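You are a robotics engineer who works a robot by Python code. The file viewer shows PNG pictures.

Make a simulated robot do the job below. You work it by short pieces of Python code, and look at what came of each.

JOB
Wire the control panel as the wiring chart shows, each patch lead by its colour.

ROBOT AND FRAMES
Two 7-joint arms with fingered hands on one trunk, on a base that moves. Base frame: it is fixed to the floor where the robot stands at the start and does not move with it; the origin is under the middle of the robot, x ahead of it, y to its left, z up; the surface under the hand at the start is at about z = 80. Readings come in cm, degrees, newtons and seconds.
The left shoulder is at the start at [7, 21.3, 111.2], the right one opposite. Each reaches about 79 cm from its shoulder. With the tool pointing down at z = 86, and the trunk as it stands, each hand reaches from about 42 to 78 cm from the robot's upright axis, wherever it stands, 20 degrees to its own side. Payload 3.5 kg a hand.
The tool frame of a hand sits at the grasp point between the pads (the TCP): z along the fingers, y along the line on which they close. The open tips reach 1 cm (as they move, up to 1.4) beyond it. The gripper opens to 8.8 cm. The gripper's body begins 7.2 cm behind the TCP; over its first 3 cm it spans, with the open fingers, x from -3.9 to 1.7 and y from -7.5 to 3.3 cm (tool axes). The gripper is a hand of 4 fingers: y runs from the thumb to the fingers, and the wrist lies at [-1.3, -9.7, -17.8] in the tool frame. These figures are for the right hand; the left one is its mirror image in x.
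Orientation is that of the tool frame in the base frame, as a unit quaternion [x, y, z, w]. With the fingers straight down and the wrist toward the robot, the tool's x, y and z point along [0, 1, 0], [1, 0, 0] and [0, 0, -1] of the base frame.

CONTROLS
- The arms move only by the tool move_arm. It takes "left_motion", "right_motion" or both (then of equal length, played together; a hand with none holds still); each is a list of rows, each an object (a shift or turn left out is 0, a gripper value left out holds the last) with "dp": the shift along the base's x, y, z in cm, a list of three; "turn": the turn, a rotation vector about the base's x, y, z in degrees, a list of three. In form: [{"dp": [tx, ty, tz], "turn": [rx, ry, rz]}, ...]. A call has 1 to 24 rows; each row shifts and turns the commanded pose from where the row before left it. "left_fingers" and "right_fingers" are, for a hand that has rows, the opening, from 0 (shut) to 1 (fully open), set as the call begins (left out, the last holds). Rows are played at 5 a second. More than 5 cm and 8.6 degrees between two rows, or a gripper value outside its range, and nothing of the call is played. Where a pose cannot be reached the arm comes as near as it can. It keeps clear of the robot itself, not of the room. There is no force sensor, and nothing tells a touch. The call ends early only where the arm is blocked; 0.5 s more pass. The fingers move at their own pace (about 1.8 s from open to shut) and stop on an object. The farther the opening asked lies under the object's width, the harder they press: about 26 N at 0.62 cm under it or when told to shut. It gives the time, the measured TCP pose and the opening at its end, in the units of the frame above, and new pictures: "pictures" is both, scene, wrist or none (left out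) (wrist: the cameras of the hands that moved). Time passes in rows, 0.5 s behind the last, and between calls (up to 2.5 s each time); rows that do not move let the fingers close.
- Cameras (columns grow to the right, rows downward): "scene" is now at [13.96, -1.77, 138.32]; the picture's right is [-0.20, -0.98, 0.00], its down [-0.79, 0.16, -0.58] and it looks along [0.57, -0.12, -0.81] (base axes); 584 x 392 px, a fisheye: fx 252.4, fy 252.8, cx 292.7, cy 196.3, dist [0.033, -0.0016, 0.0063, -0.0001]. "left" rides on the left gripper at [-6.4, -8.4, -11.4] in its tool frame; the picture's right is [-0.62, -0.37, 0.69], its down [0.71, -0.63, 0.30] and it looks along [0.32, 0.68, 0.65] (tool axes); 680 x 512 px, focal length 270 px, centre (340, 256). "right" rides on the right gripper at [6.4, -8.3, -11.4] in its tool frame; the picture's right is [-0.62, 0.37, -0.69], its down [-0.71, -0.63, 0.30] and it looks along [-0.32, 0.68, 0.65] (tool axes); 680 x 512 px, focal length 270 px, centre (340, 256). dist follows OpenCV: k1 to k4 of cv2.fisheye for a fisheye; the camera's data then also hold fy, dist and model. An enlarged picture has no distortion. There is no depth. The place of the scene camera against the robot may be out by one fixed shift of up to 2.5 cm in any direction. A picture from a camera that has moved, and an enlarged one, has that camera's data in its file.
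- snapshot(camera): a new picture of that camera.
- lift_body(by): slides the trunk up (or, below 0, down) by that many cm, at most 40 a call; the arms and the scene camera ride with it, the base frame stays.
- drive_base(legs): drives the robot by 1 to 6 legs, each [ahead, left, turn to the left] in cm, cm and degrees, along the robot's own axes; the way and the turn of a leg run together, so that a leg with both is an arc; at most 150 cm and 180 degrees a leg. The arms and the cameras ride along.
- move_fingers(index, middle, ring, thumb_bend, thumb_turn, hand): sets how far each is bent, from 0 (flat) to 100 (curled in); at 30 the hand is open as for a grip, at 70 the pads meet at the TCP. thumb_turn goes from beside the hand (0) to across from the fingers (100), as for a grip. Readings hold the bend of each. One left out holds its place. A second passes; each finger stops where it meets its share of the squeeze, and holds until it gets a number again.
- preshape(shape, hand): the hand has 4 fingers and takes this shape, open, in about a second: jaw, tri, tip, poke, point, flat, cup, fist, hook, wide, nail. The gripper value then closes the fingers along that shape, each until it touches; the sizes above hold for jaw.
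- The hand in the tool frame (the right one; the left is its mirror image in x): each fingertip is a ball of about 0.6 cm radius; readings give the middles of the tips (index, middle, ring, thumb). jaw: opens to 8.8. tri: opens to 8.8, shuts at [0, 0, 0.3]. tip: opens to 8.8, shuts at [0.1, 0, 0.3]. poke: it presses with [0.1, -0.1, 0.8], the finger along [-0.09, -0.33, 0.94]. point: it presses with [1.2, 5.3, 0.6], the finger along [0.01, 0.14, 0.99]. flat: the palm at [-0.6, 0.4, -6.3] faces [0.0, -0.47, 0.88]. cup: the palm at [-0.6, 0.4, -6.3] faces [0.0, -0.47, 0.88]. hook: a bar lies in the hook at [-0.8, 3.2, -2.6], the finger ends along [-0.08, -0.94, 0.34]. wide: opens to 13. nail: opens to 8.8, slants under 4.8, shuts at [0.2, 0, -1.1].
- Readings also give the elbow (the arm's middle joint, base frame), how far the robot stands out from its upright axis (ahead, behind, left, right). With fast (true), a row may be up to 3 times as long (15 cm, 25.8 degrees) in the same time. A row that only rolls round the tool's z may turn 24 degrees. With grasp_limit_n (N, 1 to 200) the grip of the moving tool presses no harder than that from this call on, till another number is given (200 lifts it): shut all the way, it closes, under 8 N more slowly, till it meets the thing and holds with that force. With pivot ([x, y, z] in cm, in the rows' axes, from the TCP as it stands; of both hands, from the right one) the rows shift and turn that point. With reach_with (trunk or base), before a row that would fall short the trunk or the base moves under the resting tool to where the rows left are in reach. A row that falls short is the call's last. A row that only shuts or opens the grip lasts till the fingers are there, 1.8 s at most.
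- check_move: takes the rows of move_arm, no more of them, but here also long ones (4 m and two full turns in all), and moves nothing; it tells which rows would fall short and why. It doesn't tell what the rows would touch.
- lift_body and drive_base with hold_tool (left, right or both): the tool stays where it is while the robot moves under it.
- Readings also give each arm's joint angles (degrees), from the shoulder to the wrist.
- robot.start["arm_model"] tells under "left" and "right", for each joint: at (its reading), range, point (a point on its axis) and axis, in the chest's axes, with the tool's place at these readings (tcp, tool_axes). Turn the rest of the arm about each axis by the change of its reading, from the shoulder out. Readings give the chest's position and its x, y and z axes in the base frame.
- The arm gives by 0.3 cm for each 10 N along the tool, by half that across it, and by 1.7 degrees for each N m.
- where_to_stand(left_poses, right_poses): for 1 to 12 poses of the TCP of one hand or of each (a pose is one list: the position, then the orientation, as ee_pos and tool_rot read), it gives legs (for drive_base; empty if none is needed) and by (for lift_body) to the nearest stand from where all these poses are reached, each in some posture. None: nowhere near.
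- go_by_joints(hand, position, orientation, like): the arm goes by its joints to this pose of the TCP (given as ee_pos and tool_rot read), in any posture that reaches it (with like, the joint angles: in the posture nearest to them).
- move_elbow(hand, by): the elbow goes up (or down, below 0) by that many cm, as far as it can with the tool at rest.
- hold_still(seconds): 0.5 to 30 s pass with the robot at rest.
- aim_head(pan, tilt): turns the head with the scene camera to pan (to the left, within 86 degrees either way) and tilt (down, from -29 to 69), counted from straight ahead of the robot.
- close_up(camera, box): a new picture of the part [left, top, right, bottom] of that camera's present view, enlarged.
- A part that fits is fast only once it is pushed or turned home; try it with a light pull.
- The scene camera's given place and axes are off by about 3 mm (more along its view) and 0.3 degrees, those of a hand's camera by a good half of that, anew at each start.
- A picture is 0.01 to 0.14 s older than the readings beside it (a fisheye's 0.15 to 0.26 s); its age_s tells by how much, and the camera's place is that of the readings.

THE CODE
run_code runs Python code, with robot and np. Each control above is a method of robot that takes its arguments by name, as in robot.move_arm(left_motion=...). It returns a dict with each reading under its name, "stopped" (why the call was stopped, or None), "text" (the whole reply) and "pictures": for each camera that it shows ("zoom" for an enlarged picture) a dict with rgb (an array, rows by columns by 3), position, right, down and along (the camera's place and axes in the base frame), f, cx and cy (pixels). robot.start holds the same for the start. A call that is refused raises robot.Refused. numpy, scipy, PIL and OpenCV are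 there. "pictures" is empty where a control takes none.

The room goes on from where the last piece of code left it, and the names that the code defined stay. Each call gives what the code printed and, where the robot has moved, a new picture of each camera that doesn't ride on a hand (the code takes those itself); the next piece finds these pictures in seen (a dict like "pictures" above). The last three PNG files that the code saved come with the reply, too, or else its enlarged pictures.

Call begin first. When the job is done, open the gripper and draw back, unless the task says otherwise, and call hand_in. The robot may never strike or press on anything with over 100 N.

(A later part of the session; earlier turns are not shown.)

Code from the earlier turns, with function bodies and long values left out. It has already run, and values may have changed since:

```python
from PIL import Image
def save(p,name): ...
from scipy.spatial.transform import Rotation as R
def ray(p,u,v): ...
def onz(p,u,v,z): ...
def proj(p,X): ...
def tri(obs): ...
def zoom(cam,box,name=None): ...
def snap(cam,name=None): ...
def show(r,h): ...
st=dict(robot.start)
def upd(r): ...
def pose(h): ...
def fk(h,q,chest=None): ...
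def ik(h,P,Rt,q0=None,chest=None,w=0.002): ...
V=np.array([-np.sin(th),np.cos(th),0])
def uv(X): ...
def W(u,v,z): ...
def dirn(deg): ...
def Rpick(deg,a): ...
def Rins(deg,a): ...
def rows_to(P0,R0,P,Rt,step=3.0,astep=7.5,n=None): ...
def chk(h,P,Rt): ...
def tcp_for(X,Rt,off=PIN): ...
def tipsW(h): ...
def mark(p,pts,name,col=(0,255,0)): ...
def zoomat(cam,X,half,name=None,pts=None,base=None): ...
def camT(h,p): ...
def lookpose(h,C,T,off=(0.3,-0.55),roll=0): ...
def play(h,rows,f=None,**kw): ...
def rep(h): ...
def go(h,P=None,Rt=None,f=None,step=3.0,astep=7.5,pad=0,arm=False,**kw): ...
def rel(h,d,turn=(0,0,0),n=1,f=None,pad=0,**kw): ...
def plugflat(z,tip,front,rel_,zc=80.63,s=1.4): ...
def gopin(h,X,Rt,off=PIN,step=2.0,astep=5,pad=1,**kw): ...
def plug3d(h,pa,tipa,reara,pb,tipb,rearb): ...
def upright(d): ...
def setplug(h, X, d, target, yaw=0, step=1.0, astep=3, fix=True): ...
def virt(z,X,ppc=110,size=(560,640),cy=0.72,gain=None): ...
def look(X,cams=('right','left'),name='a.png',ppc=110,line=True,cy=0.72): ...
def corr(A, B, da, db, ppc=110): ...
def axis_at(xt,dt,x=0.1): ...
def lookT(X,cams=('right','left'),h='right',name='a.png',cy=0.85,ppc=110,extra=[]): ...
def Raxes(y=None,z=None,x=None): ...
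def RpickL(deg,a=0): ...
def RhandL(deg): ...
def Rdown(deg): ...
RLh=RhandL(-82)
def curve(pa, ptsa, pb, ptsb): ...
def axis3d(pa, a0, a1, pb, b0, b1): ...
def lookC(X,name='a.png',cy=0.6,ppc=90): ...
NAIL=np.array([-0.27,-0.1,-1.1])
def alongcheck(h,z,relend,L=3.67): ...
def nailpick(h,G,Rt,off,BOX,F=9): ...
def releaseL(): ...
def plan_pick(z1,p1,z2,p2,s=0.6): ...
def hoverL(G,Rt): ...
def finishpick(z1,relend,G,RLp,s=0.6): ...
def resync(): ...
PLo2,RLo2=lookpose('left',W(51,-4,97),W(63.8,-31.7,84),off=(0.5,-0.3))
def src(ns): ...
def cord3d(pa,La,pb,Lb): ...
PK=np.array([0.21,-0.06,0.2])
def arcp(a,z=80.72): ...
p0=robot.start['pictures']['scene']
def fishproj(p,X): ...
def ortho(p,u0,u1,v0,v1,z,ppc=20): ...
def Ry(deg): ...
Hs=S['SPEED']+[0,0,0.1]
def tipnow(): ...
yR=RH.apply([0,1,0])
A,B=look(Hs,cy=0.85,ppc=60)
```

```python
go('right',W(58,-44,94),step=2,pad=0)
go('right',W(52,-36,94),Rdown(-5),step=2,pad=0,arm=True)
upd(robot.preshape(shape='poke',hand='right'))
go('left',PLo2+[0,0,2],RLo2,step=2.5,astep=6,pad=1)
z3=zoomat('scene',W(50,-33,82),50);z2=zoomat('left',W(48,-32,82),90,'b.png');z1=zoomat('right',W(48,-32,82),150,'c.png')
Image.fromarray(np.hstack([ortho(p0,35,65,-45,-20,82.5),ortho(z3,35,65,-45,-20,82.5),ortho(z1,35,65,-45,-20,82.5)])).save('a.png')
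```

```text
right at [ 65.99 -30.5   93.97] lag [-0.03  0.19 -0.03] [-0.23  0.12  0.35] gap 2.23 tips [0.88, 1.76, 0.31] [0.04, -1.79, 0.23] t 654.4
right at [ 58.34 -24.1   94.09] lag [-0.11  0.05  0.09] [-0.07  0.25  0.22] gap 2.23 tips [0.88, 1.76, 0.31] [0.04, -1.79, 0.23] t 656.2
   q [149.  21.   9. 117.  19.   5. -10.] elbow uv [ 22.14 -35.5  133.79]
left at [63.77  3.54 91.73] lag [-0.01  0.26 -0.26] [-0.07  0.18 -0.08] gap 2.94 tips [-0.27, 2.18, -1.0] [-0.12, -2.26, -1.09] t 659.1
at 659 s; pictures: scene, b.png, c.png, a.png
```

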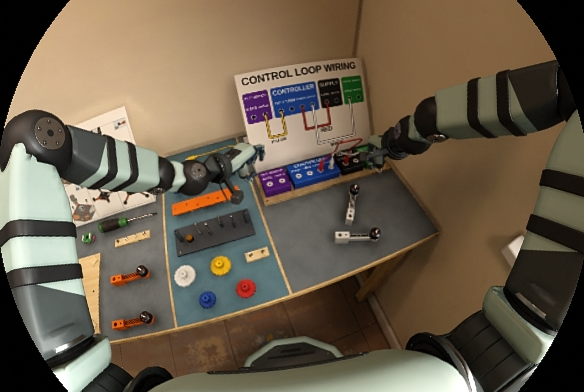

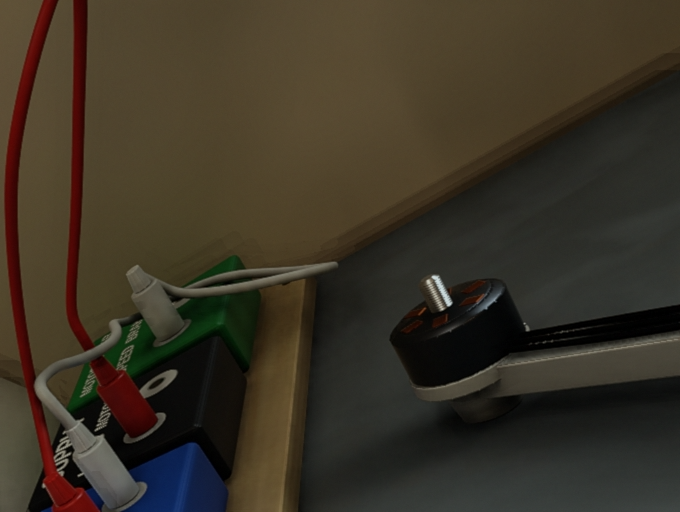

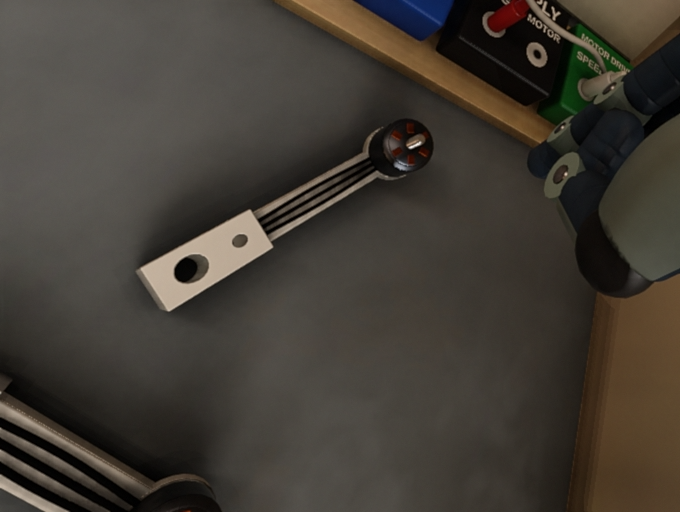

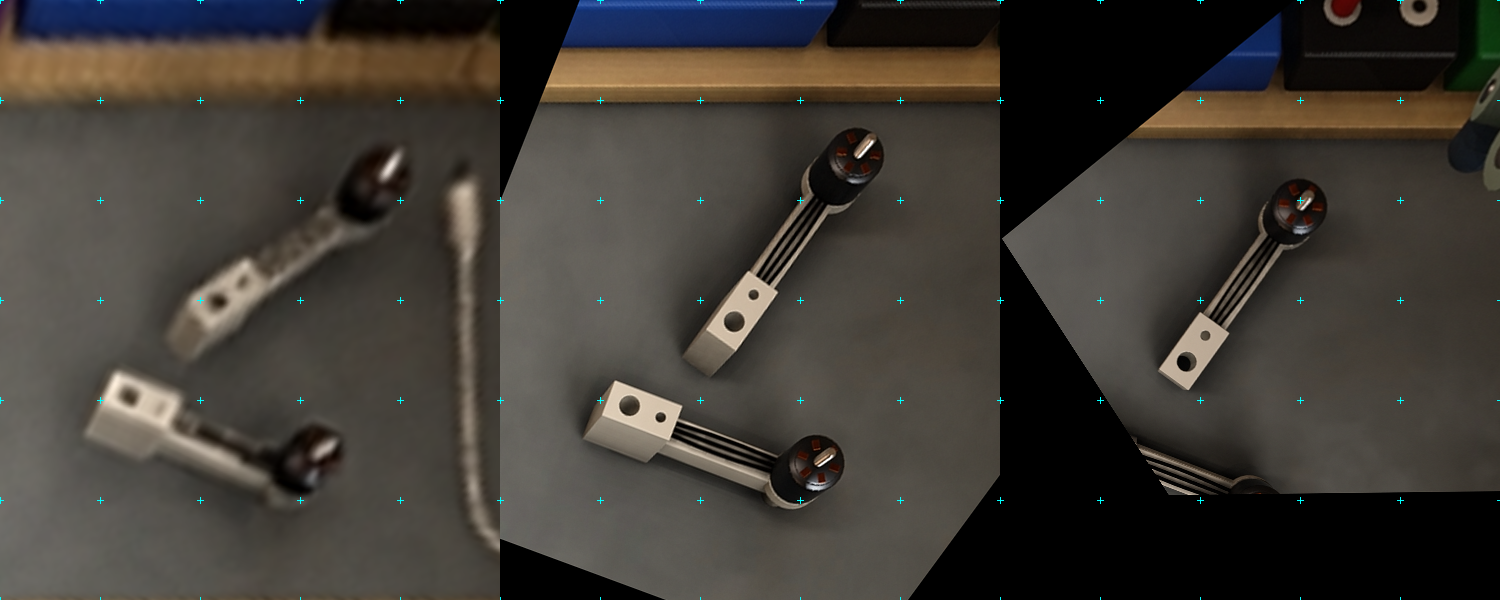

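```python
Rk3=Rdown(-25)
for s_ in (15,-15):
    Rt=R.from_rotvec(Rk3.apply([0,1,0])*np.radians(s_))*Rk3
    if Rt.apply([0,0,1])@Rk3.apply([1,0,0])>0: break
Rk3=Rt;print(Rk3.apply([0,0,1]),st['right_fingertips'][0])
gopin('right',W(45.6,-31.1,90),Rk3,off=PK,step=2.0,pad=0)
gopin('right',W(45.6,-31.1,84),Rk3,off=PK,step=1.5,pad=1)
PL_,RL_=lookpose('left',W(44,-6,98),W(47,-30,83),off=(0.5,-0.3));go('left',PL_,RL_,step=2.5,pad=1,arm=True)
print(uv(tipsW('right')[0]))
z2=zoomat('left',W(46,-31,84),80,'b.png');z1=zoomat('right',W(46,-31,82),120,'c.png',[W(45.6,-31.1,80.9)])
```

```text
[ 0.11  0.23 -0.97] [0.28, -0.05, 0.17]
right at [ 51.04 -20.79  90.23] lag [-0.07  0.18  0.09] [-0.23 -0.18  0.42] gap 0.0 tips [0.28, -0.05, 0.17] [0.53, -0.29, -3.42] t 660.5
   q [148.  21.  12. 137.  24.  28.  23.] elbow uv [ 22.59 -35.82 133.27]
right at [ 51.01 -20.99  84.2 ] lag [-0.1  -0.02  0.06] [-0.24  0.13  0.04] gap 0.0 tips [0.12, -0.03, 0.21] [0.53, -0.18, -3.41] t 661.7
   q [135.  21.  11. 133.  21.  38.  22.] elbow uv [ 27.34 -37.17 128.67]
left at [55.2  -2.62 89.26] lag [-0.05  0.22 -0.18] [ 0.2   0.01 -0.2 ] gap 2.94 tips [-0.27, 2.18, -1.0] [-0.12, -2.26, -1.09] t 663.4
   q [127.   4.  18. 109. -28.  15. -48.] elbow uv [ 42.22  15.06 126.8 ]
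[ 45.45 -31.14  84.  ]
at 663 s; pictures: scene, b.png, c.png
```

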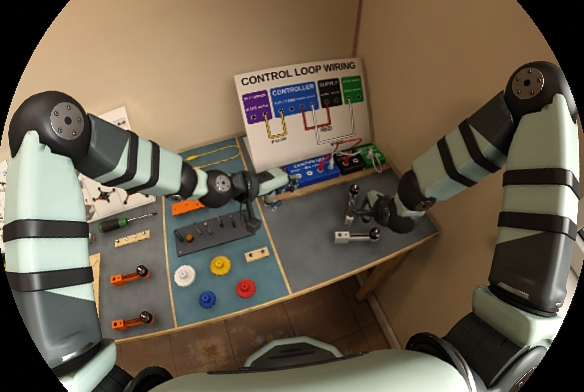

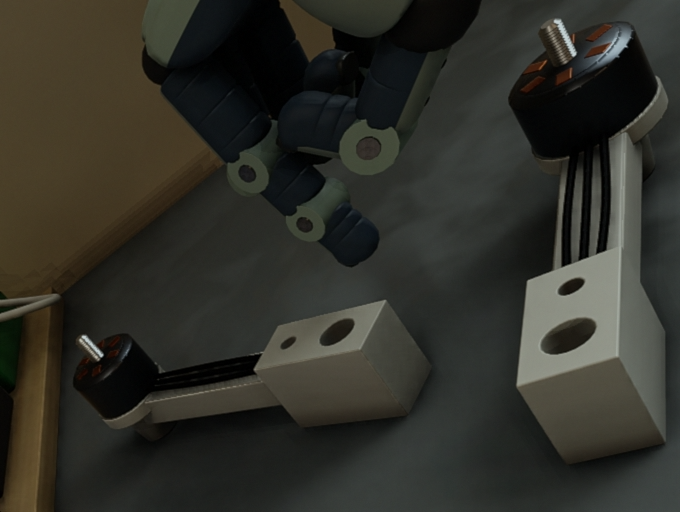

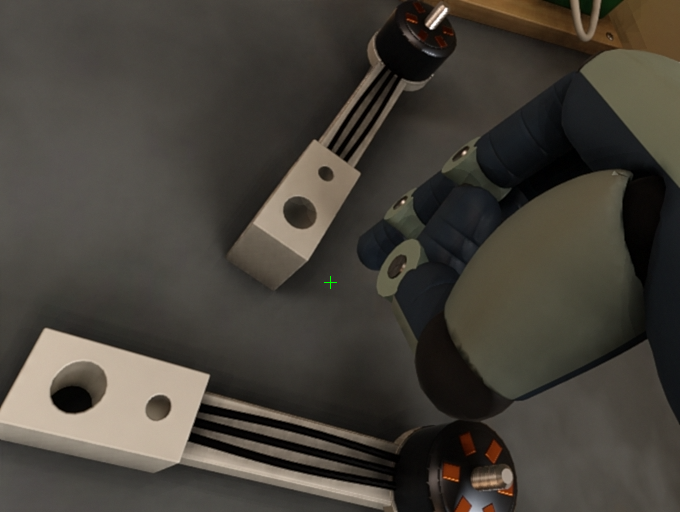

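```python
gopin('right',W(46.0,-31.4,81.1),Rk3,off=PK,step=0.8,pad=1)
ims=[zoomat('left',W(45,-31,84),80)['rgb']]
gopin('right',W(46.9,-30.2,81.1),Rk3,off=PK,step=0.4,pad=0)
gopin('right',W(47.9,-29.0,81.1),Rk3,off=PK,step=0.4,pad=1)
ims.append(zoomat('left',W(45,-31,84),80)['rgb']);Image.fromarray(np.hstack(ims)).save('b.png')
z3=zoomat('scene',W(50,-33,82),50)
Image.fromarray(np.hstack([ortho(p0,35,65,-45,-20,82.5),ortho(z3,35,65,-45,-20,82.5)])).save('a.png')
```

```text
right at [ 51.41 -21.21  81.32] lag [-0.15 -0.03  0.08] [-0.24  0.13  0.04] gap 0.0 tips [0.12, -0.03, 0.21] [0.53, -0.18, -3.41] t 664.6
   q [128.  22.  12. 130.  20.  41.  19.] elbow uv [ 28.78 -37.47 126.25]
right at [ 52.23 -19.76  81.34] lag [0.04 0.06 0.1 ] [-0.24  0.13  0.04] gap 0.0 tips [0.12, -0.03, 0.21] [0.53, -0.18, -3.41] t 665.7
   q [128.  19.  14. 129.  22.  40.  23.] elbow uv [ 29.98 -36.21 126.14]
right at [ 52.87 -18.28  81.17] lag [-0.04  0.15 -0.07] [-0.24  0.13  0.04] gap 0.0 tips [0.12, -0.03, 0.21] [0.53, -0.18, -3.41] t 666.9
   q [127.  16.  16. 127.  25.  39.  28.] elbow uv [ 30.45 -34.79 125.69]
at 667 s; pictures: scene, b.png, a.png
```

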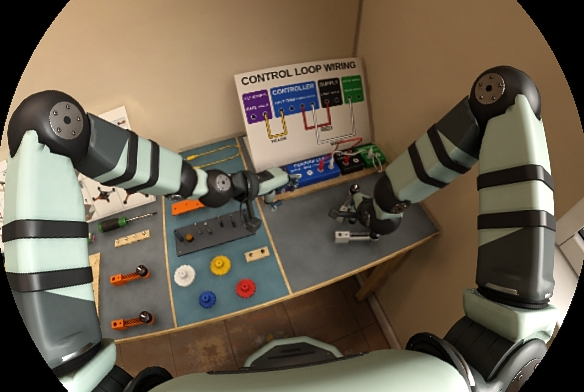

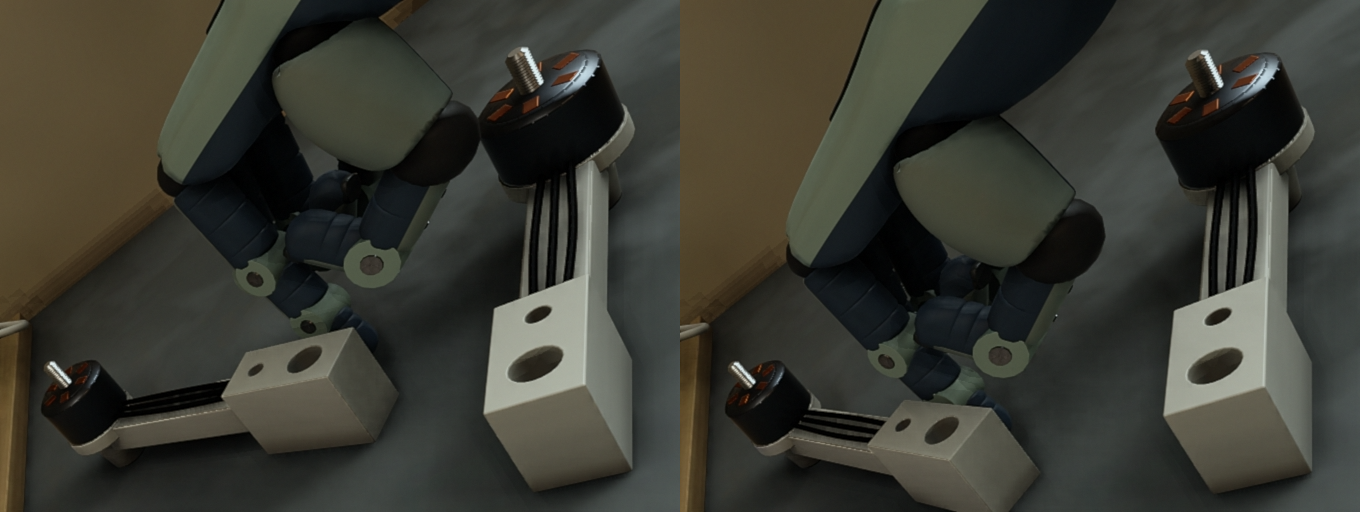

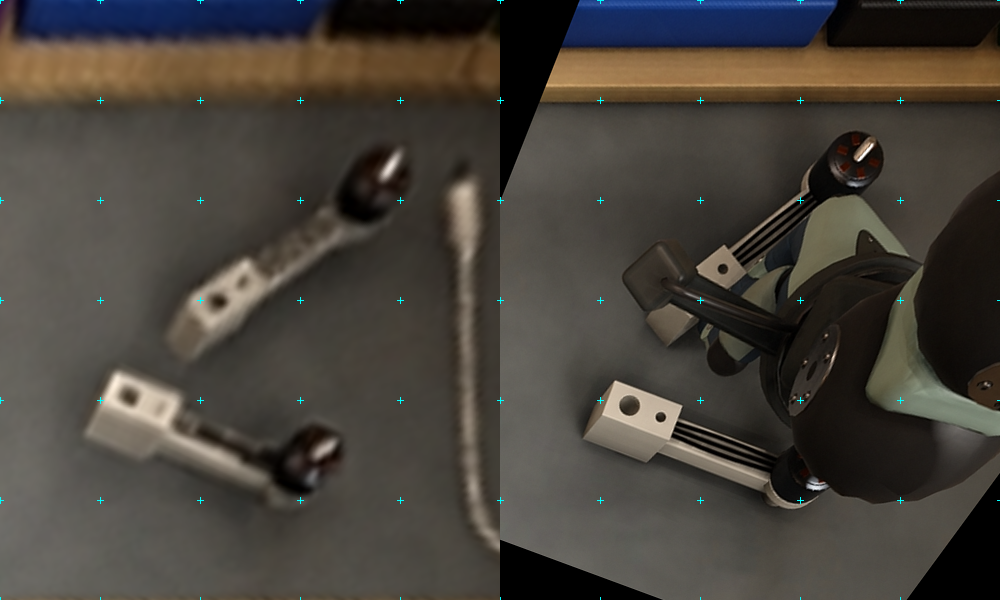

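```python
gopin('right',W(47.4,-29.7,81.4),Rk3,off=PK,step=0.5,pad=0)
gopin('right',W(47.6,-30.2,92),Rk3,off=PK,step=2,pad=0)
go('right',W(52,-33,103),Rdown(30),step=2.5,pad=0,arm=True)
upd(robot.preshape(shape='tri',hand='right'))
go('left',W(55,-6,97),RL_,step=2.5,pad=0)
go('left',W(66,8,98),Rdown(12),step=2.5,pad=1,arm=True)
r=upd(robot.aim_head(pan=15,tilt=45))
z2=snap('left','b.png');z3=zoomat('scene',W(80,3,81),55,'a.png')
```

```text
right at [ 52.45 -19.06  81.65] lag [-0.12  0.16  0.11] [-0.18  0.03  0.03] gap 0.0 tips [0.12, -0.03, 0.21] [0.53, -0.18, -3.41] t 667.7
   q [128.  18.  15. 128.  24.  39.  26.] elbow uv [ 29.97 -35.45 126.07]
right at [ 52.89 -19.59  92.11] lag [ 0.02  0.08 -0.03] [-0.24  0.13  0.04] gap 0.0 tips [0.12, -0.03, 0.21] [0.53, -0.18, -3.41] t 669.5
   q [150.  20.  16. 134.  27.  21.  26.] elbow uv [ 22.47 -34.86 134.06]
right at [ 57.67 -21.   103.2 ] lag [-0.15  0.22  0.2 ] [-0.3   0.17  0.25] gap 0.0 tips [0.12, -0.03, 0.21] [0.53, -0.18, -3.41] t 671.6
   q [160.  28.  10. 109.   9. -22. -44.] elbow uv [ 16.51 -37.73 134.38]
left at [55.02  5.88 96.95] lag [-0.    0.07 -0.05] [ 0.14 -0.22 -0.02] gap 2.94 tips [-0.27, 2.18, -1.0] [-0.12, -2.26, -1.09] t 674.0
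left at [62.89 21.73 98.02] lag [ 0.09 -0.09  0.02] [-0.02  0.16 -0.07] gap 2.94 tips [-0.27, 2.18, -1.0] [-0.12, -2.26, -1.09] t 676.5
   q [149.   0.   5. 105.  12.  -8.  10.] elbow uv [ 34.59  15.44 135.04]
at 678 s; pictures: scene, b.png, a.png
```

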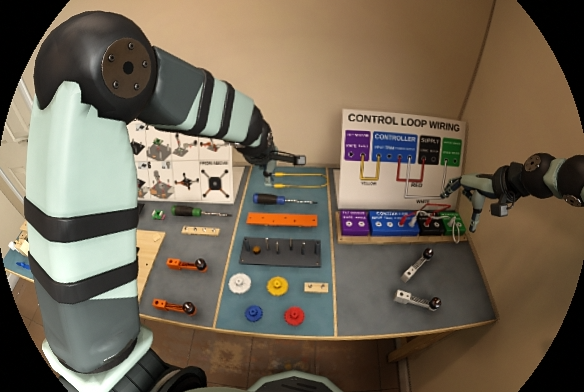

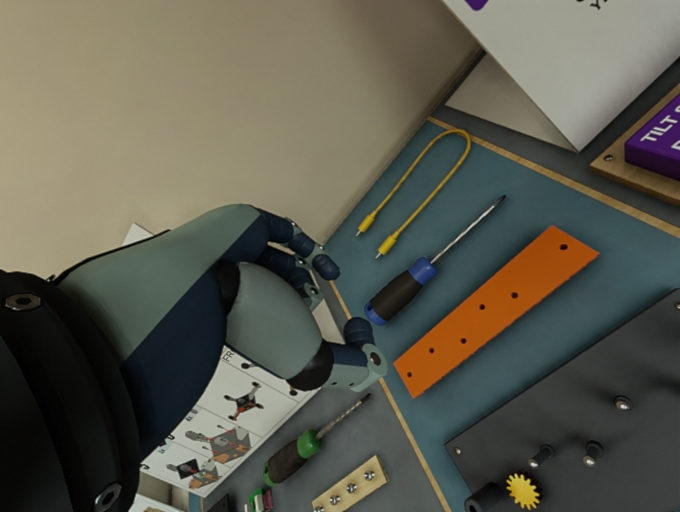

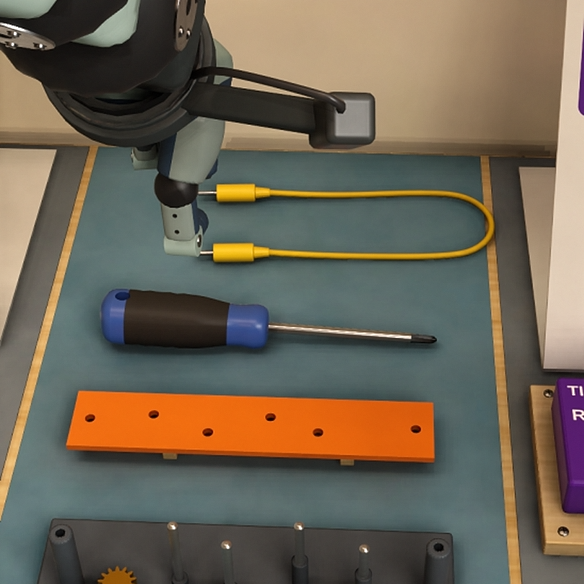

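```python
z2=zoomat('left',W(80,2,80.5),110,'b.png')
im=ortho(z2,62,92,-15,17,80.6,ppc=24);Image.fromarray(im).save('a.png');print(im.shape)
```

```text
(720, 768, 3)
at 678 s; pictures: b.png, a.png
```

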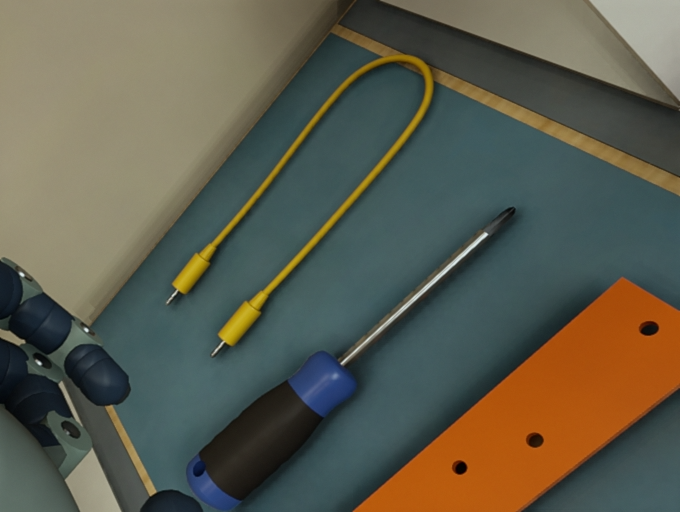

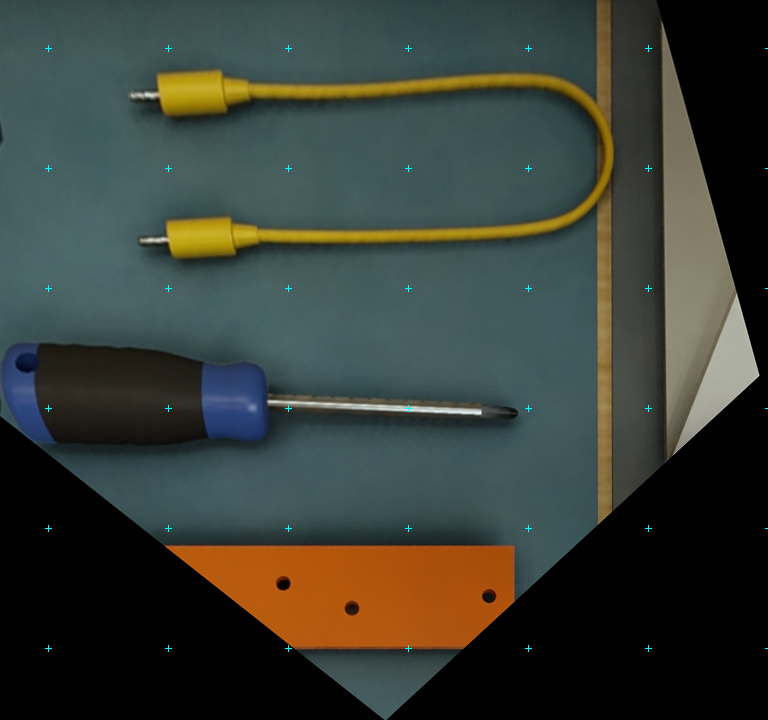

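```python
print('wall',uv(onz(z2,200,188,80)),uv(onz(z2,300,65,80)))
zY=zoomat('left',W(82,8.5,80.6),42,'b.png')
G=W(82.0,9.45,80.63);RLp=RpickL(104)
print(robot.check_move(left_motion=rows_to(*pose('left'),tcp_for(G+[0,0,7],RLp,NAIL),RLp,n=12)+[{'dp':[0,0,-2.45]}]*3)['text'][:400])
for X_,tl in ((W(82,5,95),0),(W(82,3,108),0),(W(82,3,108),15),(W(82,3,110),25)):
    Rt=R.from_rotvec(-V*np.radians(tl))*RLp;q,e,el=ik('left',tcp_for(X_,Rt,NAIL),Rt);print(uv(X_),tl,np.round(q),round(e,2))
go('left',W(76,11,92),RLp,step=2.5,pad=1,arm=True)
z1=zoomat('left',W(82,8.5,80.6),55,'a.png')
```

```text
wall [93.76  4.69 80.  ] [93.78 -5.47 80.  ]
every row is in reach
left fingertips at the last pose, as now bent (base frame): [[80.2, 27.4, 80.0], [77.6, 27.8, 83.0], [77.0, 29.0, 83.7], [76.0, 26.4, 80.1]]
[82.  5. 95.] 0 [113.  -3.  -0.  45.  10. -32.   9.] 0.0
[ 82.   3. 108.] 0 [117.  -5.  -6.  27.   6. -54.  13.] 0.01
[ 82.   3. 108.] 15 [130.  -6.   1.  58.  14. -21.  10.] 0.0
[ 82.   3. 110.] 25 [134.  -7.   3.  67.  16.  -7.  11.] 0.0
left at [71.89 26.95 91.91] lag [-0.05  0.07 -0.09] [ 0.12  0.34 -0.44] gap 2.94 tips [-0.27, 2.18, -1.0] [-0.12, -2.26, -1.09] t 679.3
   q [128.   4.   1.  78.   9. -12.   5.] elbow uv [ 42.15  15.73 126.93]
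at 679 s; pictures: scene, b.png, a.png
```

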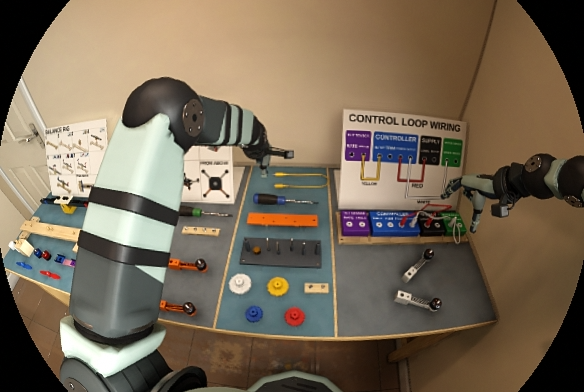

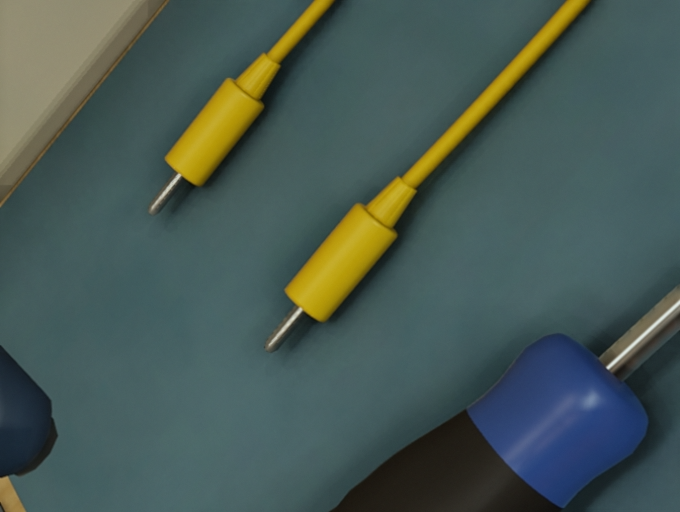

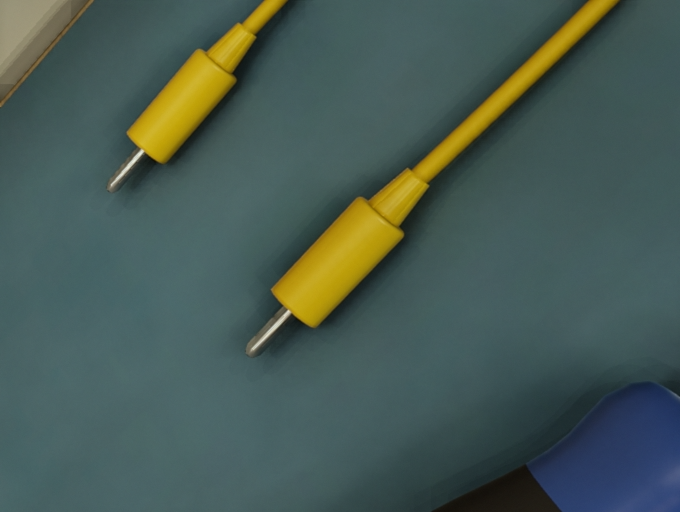

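```python
for zz,pts in ((zY,[(268,351),(305,306),(408,184)]),(z1,[(249,355),(293,308),(419,176)])):
    print([uv(onz(zz,*p,80.63)).round(2) for p in pts])
G_,dg=plugflat(z1,(249,355),(293,308),(419,176),s=0.55);G=G_;print(uv(G),dg)
RLp=RpickL(dg)
z1=hoverL(G,RLp)
```

```text
[array([81.84, 11.25, 80.63]), array([81.94,  9.88, 80.63]), array([82.15,  6.26, 80.63])]
[array([81.82, 11.28, 80.63]), array([81.91,  9.91, 80.63]), array([82.13,  6.25, 80.63])]
pin 1.3714715248336484 body+relief 3.668325286212538
[81.95  9.36 80.63] 105.83363363991928
left at [78.16 27.01 86.38] lag [ 0.04  0.19 -0.15] [ 0.39  0.14 -0.4 ] gap 2.34 tips [-0.15, 1.76, -1.08] [-0.12, -1.76, -1.23] t 680.7
   q [107.   2.   0.  49.  10. -22.   6.] elbow uv [ 46.14  14.23 116.96]
left at [78.24 26.83 80.78] lag [ 0.12  0.01 -0.15] [ 0.39  0.14 -0.4 ] gap 2.34 tips [-0.15, 1.76, -1.08] [-0.12, -1.76, -1.23] t 682.3
   q [ 99.   2.   0.  43.   9. -20.   7.] elbow uv [ 46.45  14.21 112.87]
at 682 s; pictures: scene, a.png
```

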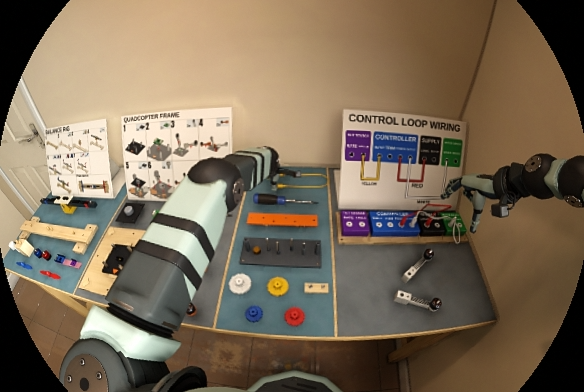

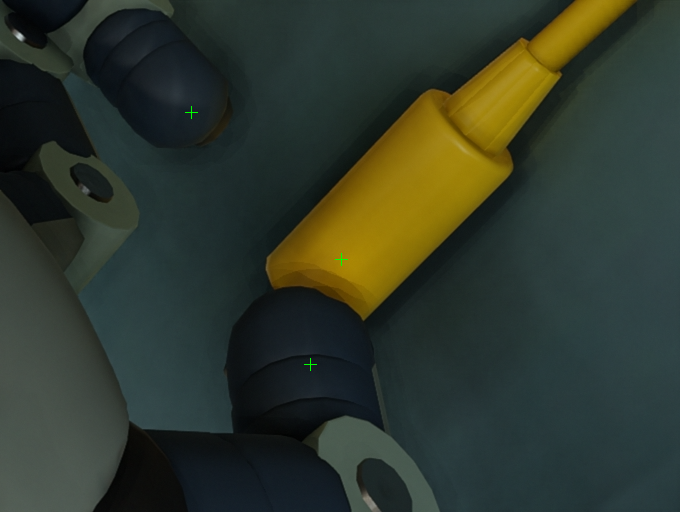

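```python
finishpick(z1,(543,56),G,RLp,s=0.55)
```

```text
relief end in tool [-3.39 -0.24  0.13] face x 0.2764474194134223
[-0.13 -0.04  0.  ]
left at [78.08 26.91 79.75] lag [ 0.09  0.13 -0.08] [ 0.39  0.14 -0.4 ] gap 2.34 tips [-0.15, 1.76, -1.08] [-0.12, -1.76, -1.23] t 683.9
left at [78.15 26.95 79.57] lag [0.16 0.17 0.14] [ 0.32  0.04 -0.31] gap 2.35 tips [-0.18, 1.82, -1.15] [-0.12, -1.76, -1.23] t 684.4
left at [78.26 26.85 79.48] lag [0.27 0.07 0.3 ] [ 0.27 -0.21 -0.31] gap 2.44 tips [-0.19, 1.68, -1.14] [-0.16, -1.92, -1.21] t 685.1
[80.63 80.68]
left at [78.29 26.83 79.45] lag [0.3  0.05 0.27] [ 0.18 -0.14 -0.31] gap 0.96 tips [-0.32, 0.83, -1.19] [-0.18, -1.19, -1.19] t 687.1
left at [78.06 26.96 81.46] lag [ 0.07  0.18 -0.12] [ 0.12  0.34 -0.31] gap 0.83 tips [-0.31, 0.81, -1.07] [-0.18, -1.19, -1.19] t 688.1
left at [78.08 26.97 81.47] lag [ 0.09  0.19 -0.11] [ 0.12  0.34 -0.31] gap 0.68 tips [-0.31, 0.81, -1.07] [-0.18, -1.19, -1.19] t 688.8
at 689 s; pictures: scene, a.png
```

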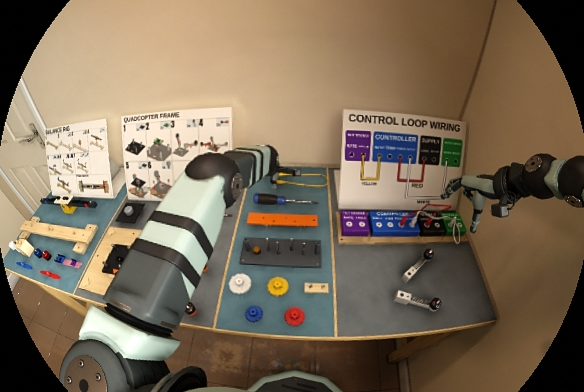

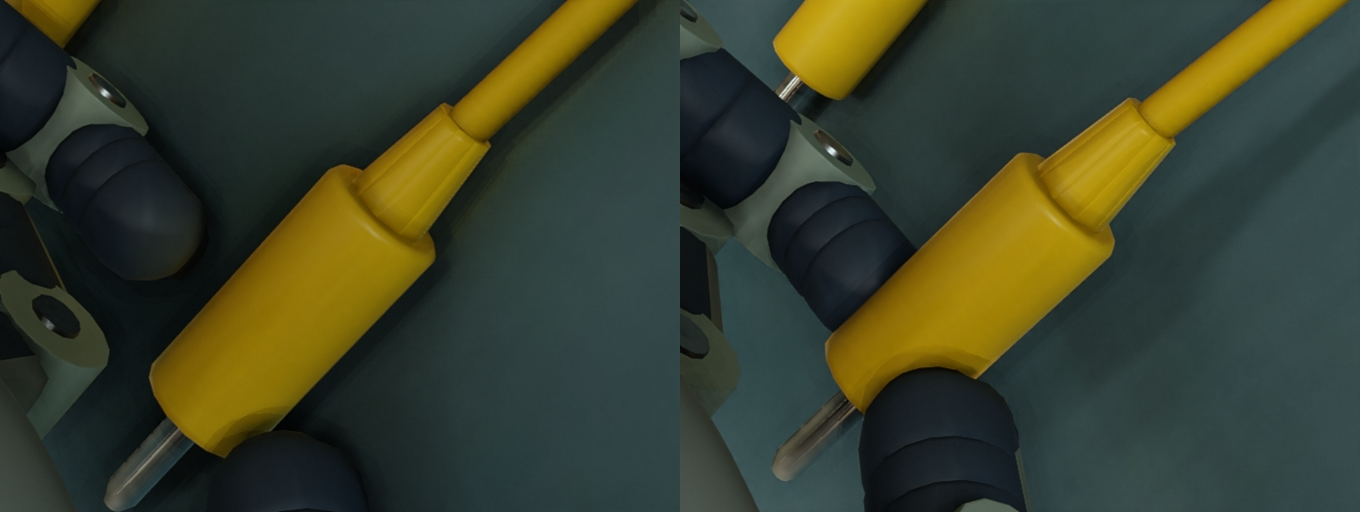

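```python
RLt=R.from_rotvec(-V*np.radians(10))*RLp
gopin('left',W(82.5,9,95),RLp,off=NAIL,step=1.5,pad=1)
z3=zoomat('scene',W(84,3,90),50);ims=[z3['rgb']]
gopin('left',W(83,8,107),RLt,off=NAIL,step=1.5,pad=1)
z3=zoomat('scene',W(84,3,94),60);ims.append(z3['rgb']);Image.fromarray(np.hstack(ims)).save('a.png')
z2=snap('left','b.png')
```

```text
left at [78.84 26.49 93.72] lag [ 0.11 -0.1  -0.18] [ 0.12  0.34 -0.31] gap 0.69 tips [-0.31, 0.81, -1.07] [-0.18, -1.19, -1.19] t 691.2
   q [115.   2.   0.  48.  11. -30.   6.] elbow uv [ 44.91  13.9  121.08]
left at [ 79.67  25.85 105.71] lag [ 0.05  0.09 -0.22] [ 0.17  0.43 -0.15] gap 0.68 tips [-0.41, 0.69, -1.11] [-0.1, -1.19, -1.23] t 694.2
   q [128.  -0.  -0.  53.  13. -28.   6.] elbow uv [ 42.02  13.84 126.76]
at 695 s; pictures: scene, a.png, b.png
```

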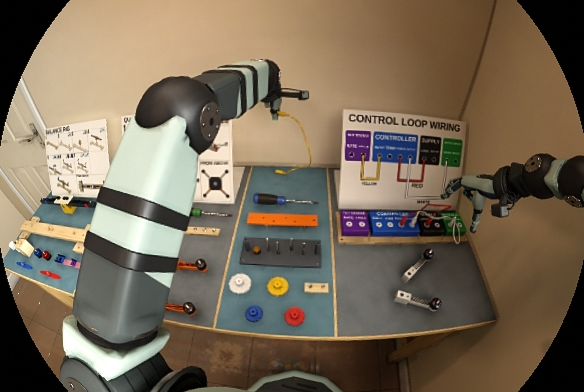

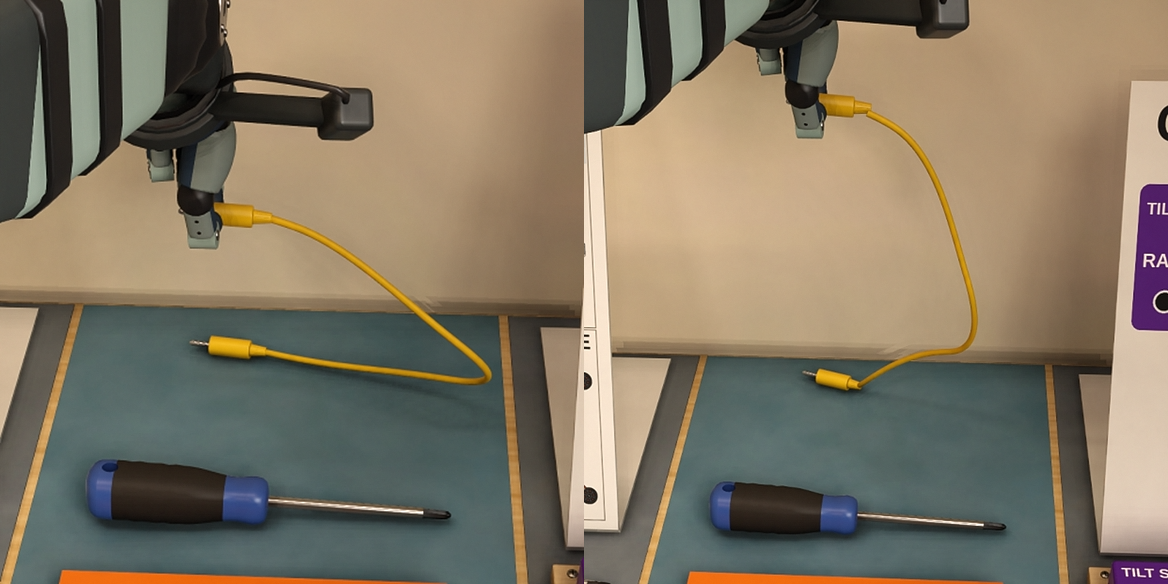

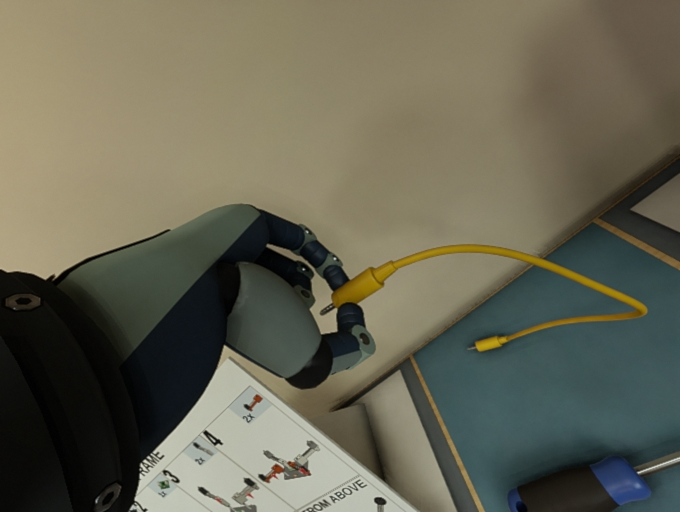

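```python
upd(robot.lift_body(by=15));resync()
upd(robot.hold_still(seconds=2))
print(uv(pose('left')[0]),st['left_finger_gap'])
z3=zoomat('scene',W(83,3,101),75,'a.png');z2=snap('left','b.png');z1=snap('right','c.png')
```

```text
[ 83.44   8.39 120.7 ] 0.67
at 702 s; pictures: scene, a.png, b.png, c.png
```

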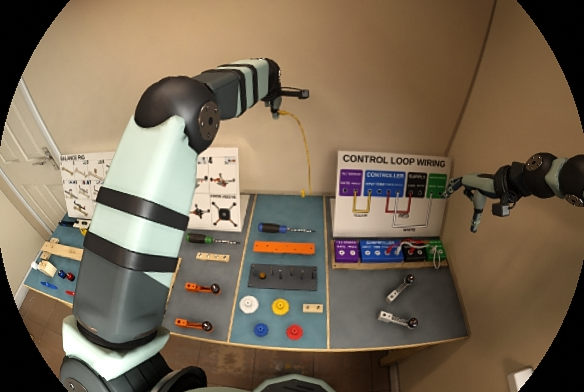

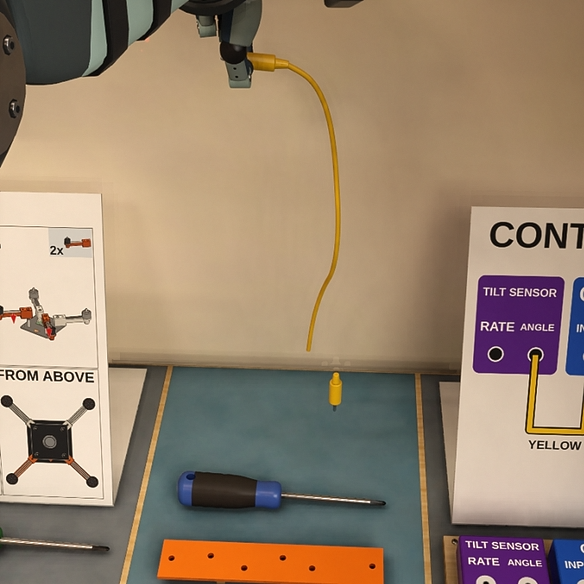

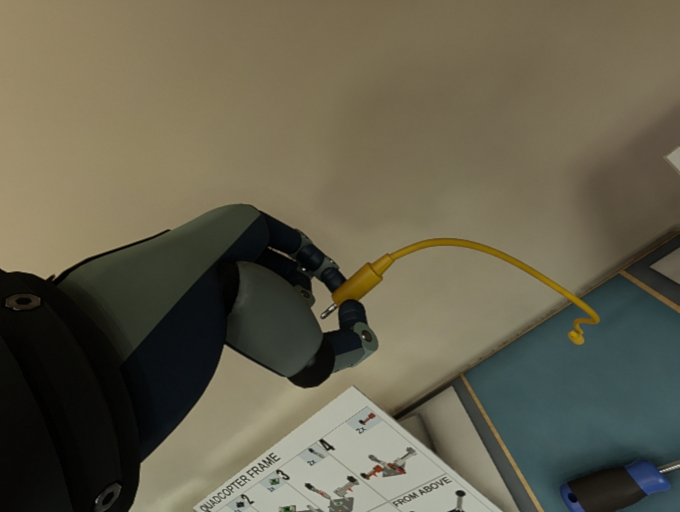

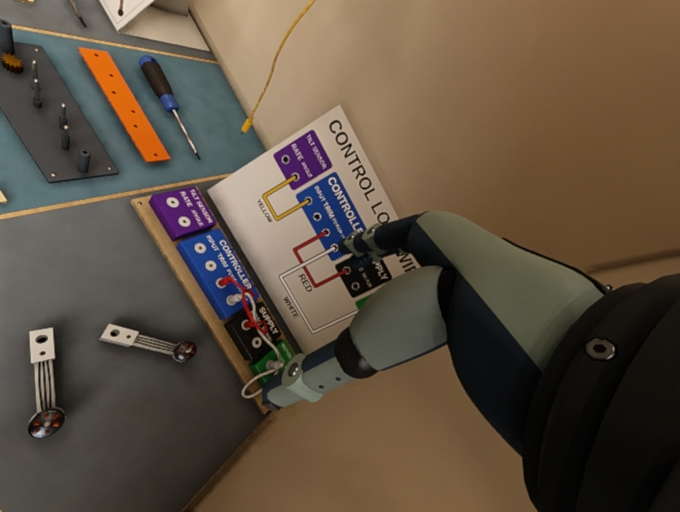

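```python
upd(robot.hold_still(seconds=6))
z3=zoomat('scene',W(83,1,88),35,'a.png');z1=zoomat('right',W(83,1,88),60,'c.png');z2=zoomat('left',W(83,1,86),60,'b.png')
```

```text
at 711 s; pictures: scene, a.png, c.png, b.png
```

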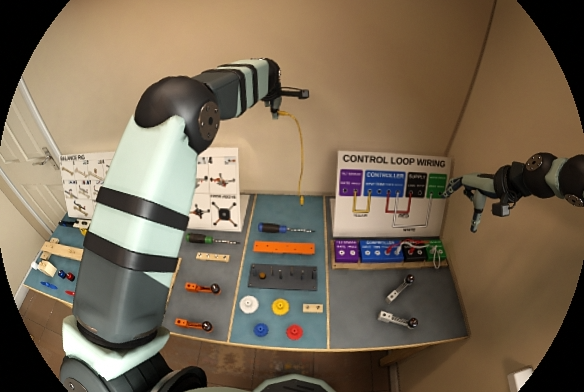

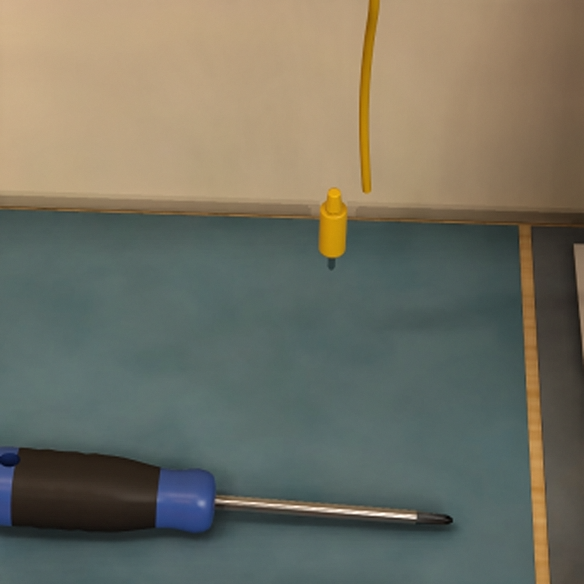

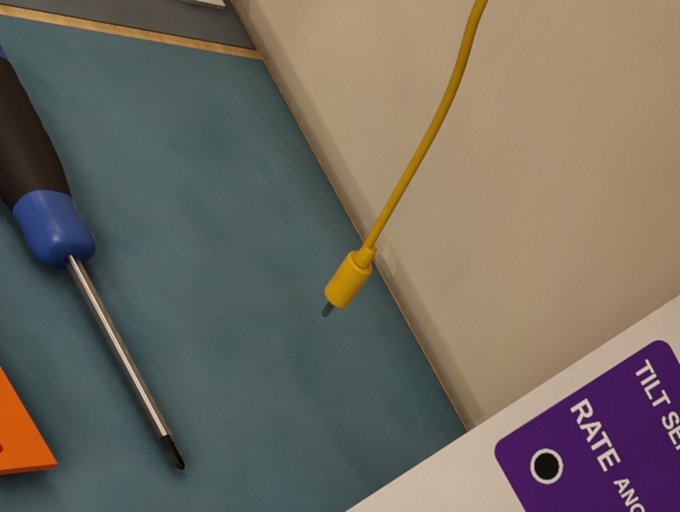

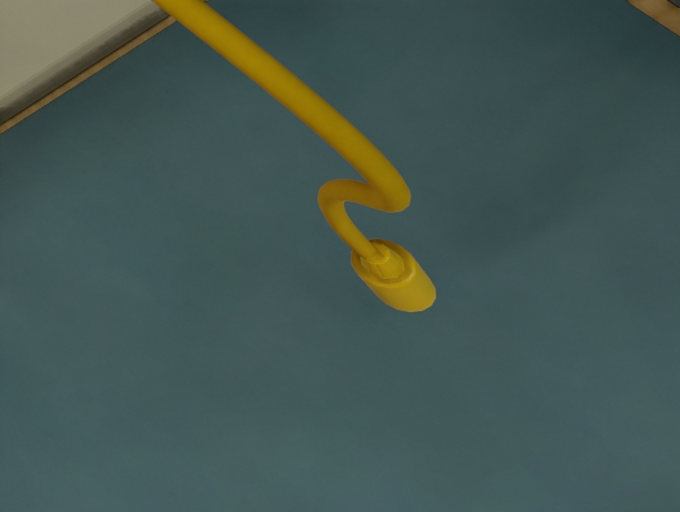

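```python
X,e=tri([(z1,365,256),(z2,378,254)]);print(uv(X),e)
X2,e=tri([(z1,325,316),(z3,331,268)]);print(uv(X2),e)
for X_,tl in ((W(70,8,126),15),(W(60,-3,126),15),(W(52,-9,126),15)):
    Rt=R.from_rotvec(-V*np.radians(tl))*RLp;q,e,el=ik('left',tcp_for(X_,Rt,NAIL),Rt);print(uv(X_),tl,np.round(q),round(e,2))
print(st['chest position'])
```

```text
[83.3   1.01 88.64] [0.67, 0.67]
[83.3  -0.66 87.1 ] [1.62, 1.62]
[ 70.   8. 126.] 15 [158.  -2.   5.  99.  16.  -8.  12.] 0.0
[ 60.  -3. 126.] 15 [168. -13.  25. 110.  28. -12.  29.] 0.0
[ 52.  -9. 126.] 15 [170. -12.  48. 112.  48. -17.  36.] 0.0
[6.39, 1.31, 126.02]
at 711 s; pictures: none, as the robot has not moved
```

```python
for X_,Rt in ((W(78,8,124),RhandL(-65)),(W(66,6,123),RhandL(-75)),(W(53,-10,122),RLh)):
    q,e,el=ik('left',tcp_for(X_,Rt,NAIL),Rt);print(uv(X_),np.round(q),round(e,2))
gopin('left',W(80,8,124.5),RhandL(-62),off=NAIL,step=1.0,astep=4,pad=2)
z3=zoomat('scene',W(80,3,107),85,'a.png');z1=snap('right','c.png')
```

```text
[ 78.   8. 124.] [118.  44.  27.  81. -37.   7.  26.] 0.0
[ 66.   6. 123.] [130.  54.  18. 108. -41.   6.  11.] 0.0
[ 53. -10. 122.] [120.  35.  31. 129. -49.  34.  -4.] 0.0
left at [ 77.    23.74 124.5 ] lag [-0.09 -0.13  0.27] [-0.36  0.03  0.02] gap 0.6 tips [-0.42, 0.72, -1.08] [-0.18, -1.24, -1.09] t 719.9
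   q [117.  44.  32.  79. -32.   8.  26.] elbow uv [ 42.01  33.63 133.84]
at 720 s; pictures: scene, a.png, c.png
```

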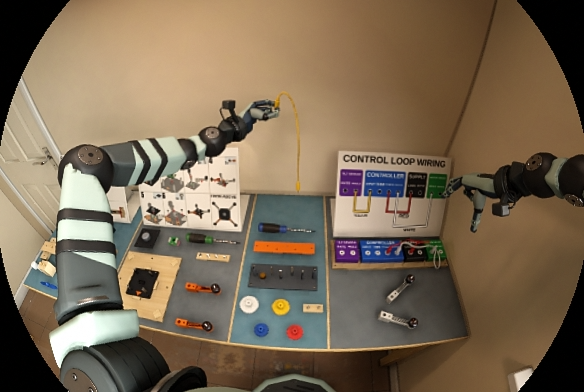

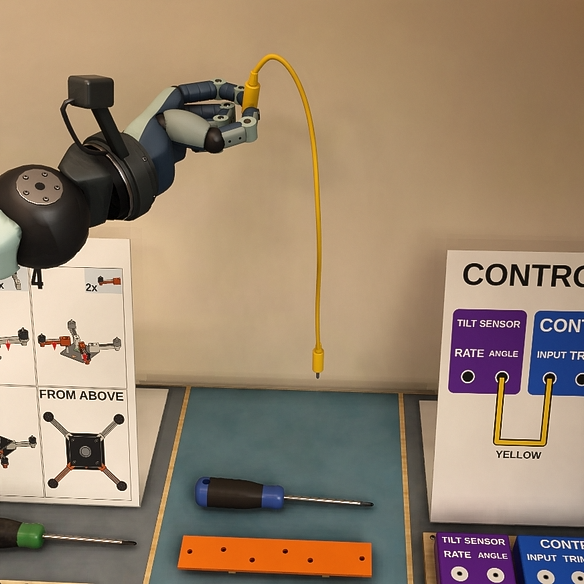

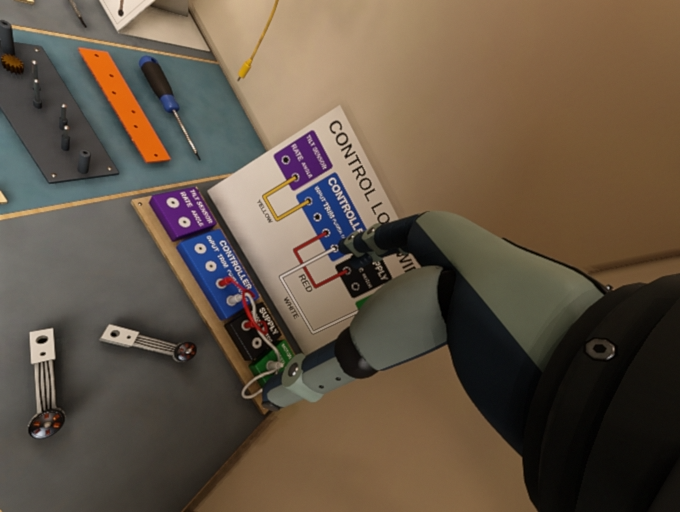

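```python
go('right',W(52,-36,118),Rdown(35),step=2.5,pad=0,arm=True)
for X_,Rt in ((W(50,-8.3,120),RhandL(-103)),(W(50,-8.3,111),RhandL(-103)),(W(53,-19,100),RhandL(-90))):
    q,e,el=ik('left',tcp_for(X_,Rt,NAIL),Rt);print(uv(X_),np.round(q),round(e,2))
gopin('left',W(66,6,123),RhandL(-78),off=NAIL,step=1.2,astep=4,pad=0)
gopin('left',W(50,-8.3,120),RhandL(-103),off=NAIL,step=1.0,astep=4,pad=2)
upd(robot.aim_head(pan=0,tilt=52))
upd(robot.hold_still(seconds=4))
z1=zoomat('right',W(47,-12.5,90),110,'c.png');z2=snap('left','b.png');z3=zoomat('scene',W(47,-12.5,88),60,'a.png')
```

```text
right at [ 58.41 -24.22 118.02] lag [-0.04 -0.07  0.02] [ 0.1  -0.05  0.38] gap 8.77 tips [0.71, 4.97, 0.21] [0.0, -4.96, 0.07] t 723.5
   q [159.  33.   7. 104.   7. -28. -53.] elbow uv [ 16.31 -40.24 148.52]
[ 50.   -8.3 120. ] [117.  44.  32. 123. -43.   2.  -3.] 0.0
[ 50.   -8.3 111. ] [100.  39.  30. 114. -53.  -1. -12.] 0.0
[ 53. -19. 100.] [ 77.  13.  36.  85. -61.  20. -10.] 0.0
left at [ 63.53  18.76 123.04] lag [-0.02 -0.05  0.31] [-0.51 -0.11 -0.  ] gap 0.59 tips [-0.29, 0.71, -1.09] [-0.18, -1.24, -1.09] t 726.8
   q [129.  56.  22. 107. -38.   1.  10.] elbow uv [ 37.31  39.32 134.78]
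left at [ 50.59   1.35 119.99] lag [ 0.12 -0.05  0.26] [-0.44  0.17 -0.1 ] gap 0.59 tips [-0.29, 0.71, -1.09] [-0.18, -1.24, -1.09] t 732.3
   q [118.  42.  29. 123. -46.   2.  -2.] elbow uv [ 42.06  33.06 134.45]
at 738 s; pictures: scene, c.png, b.png, a.png
```

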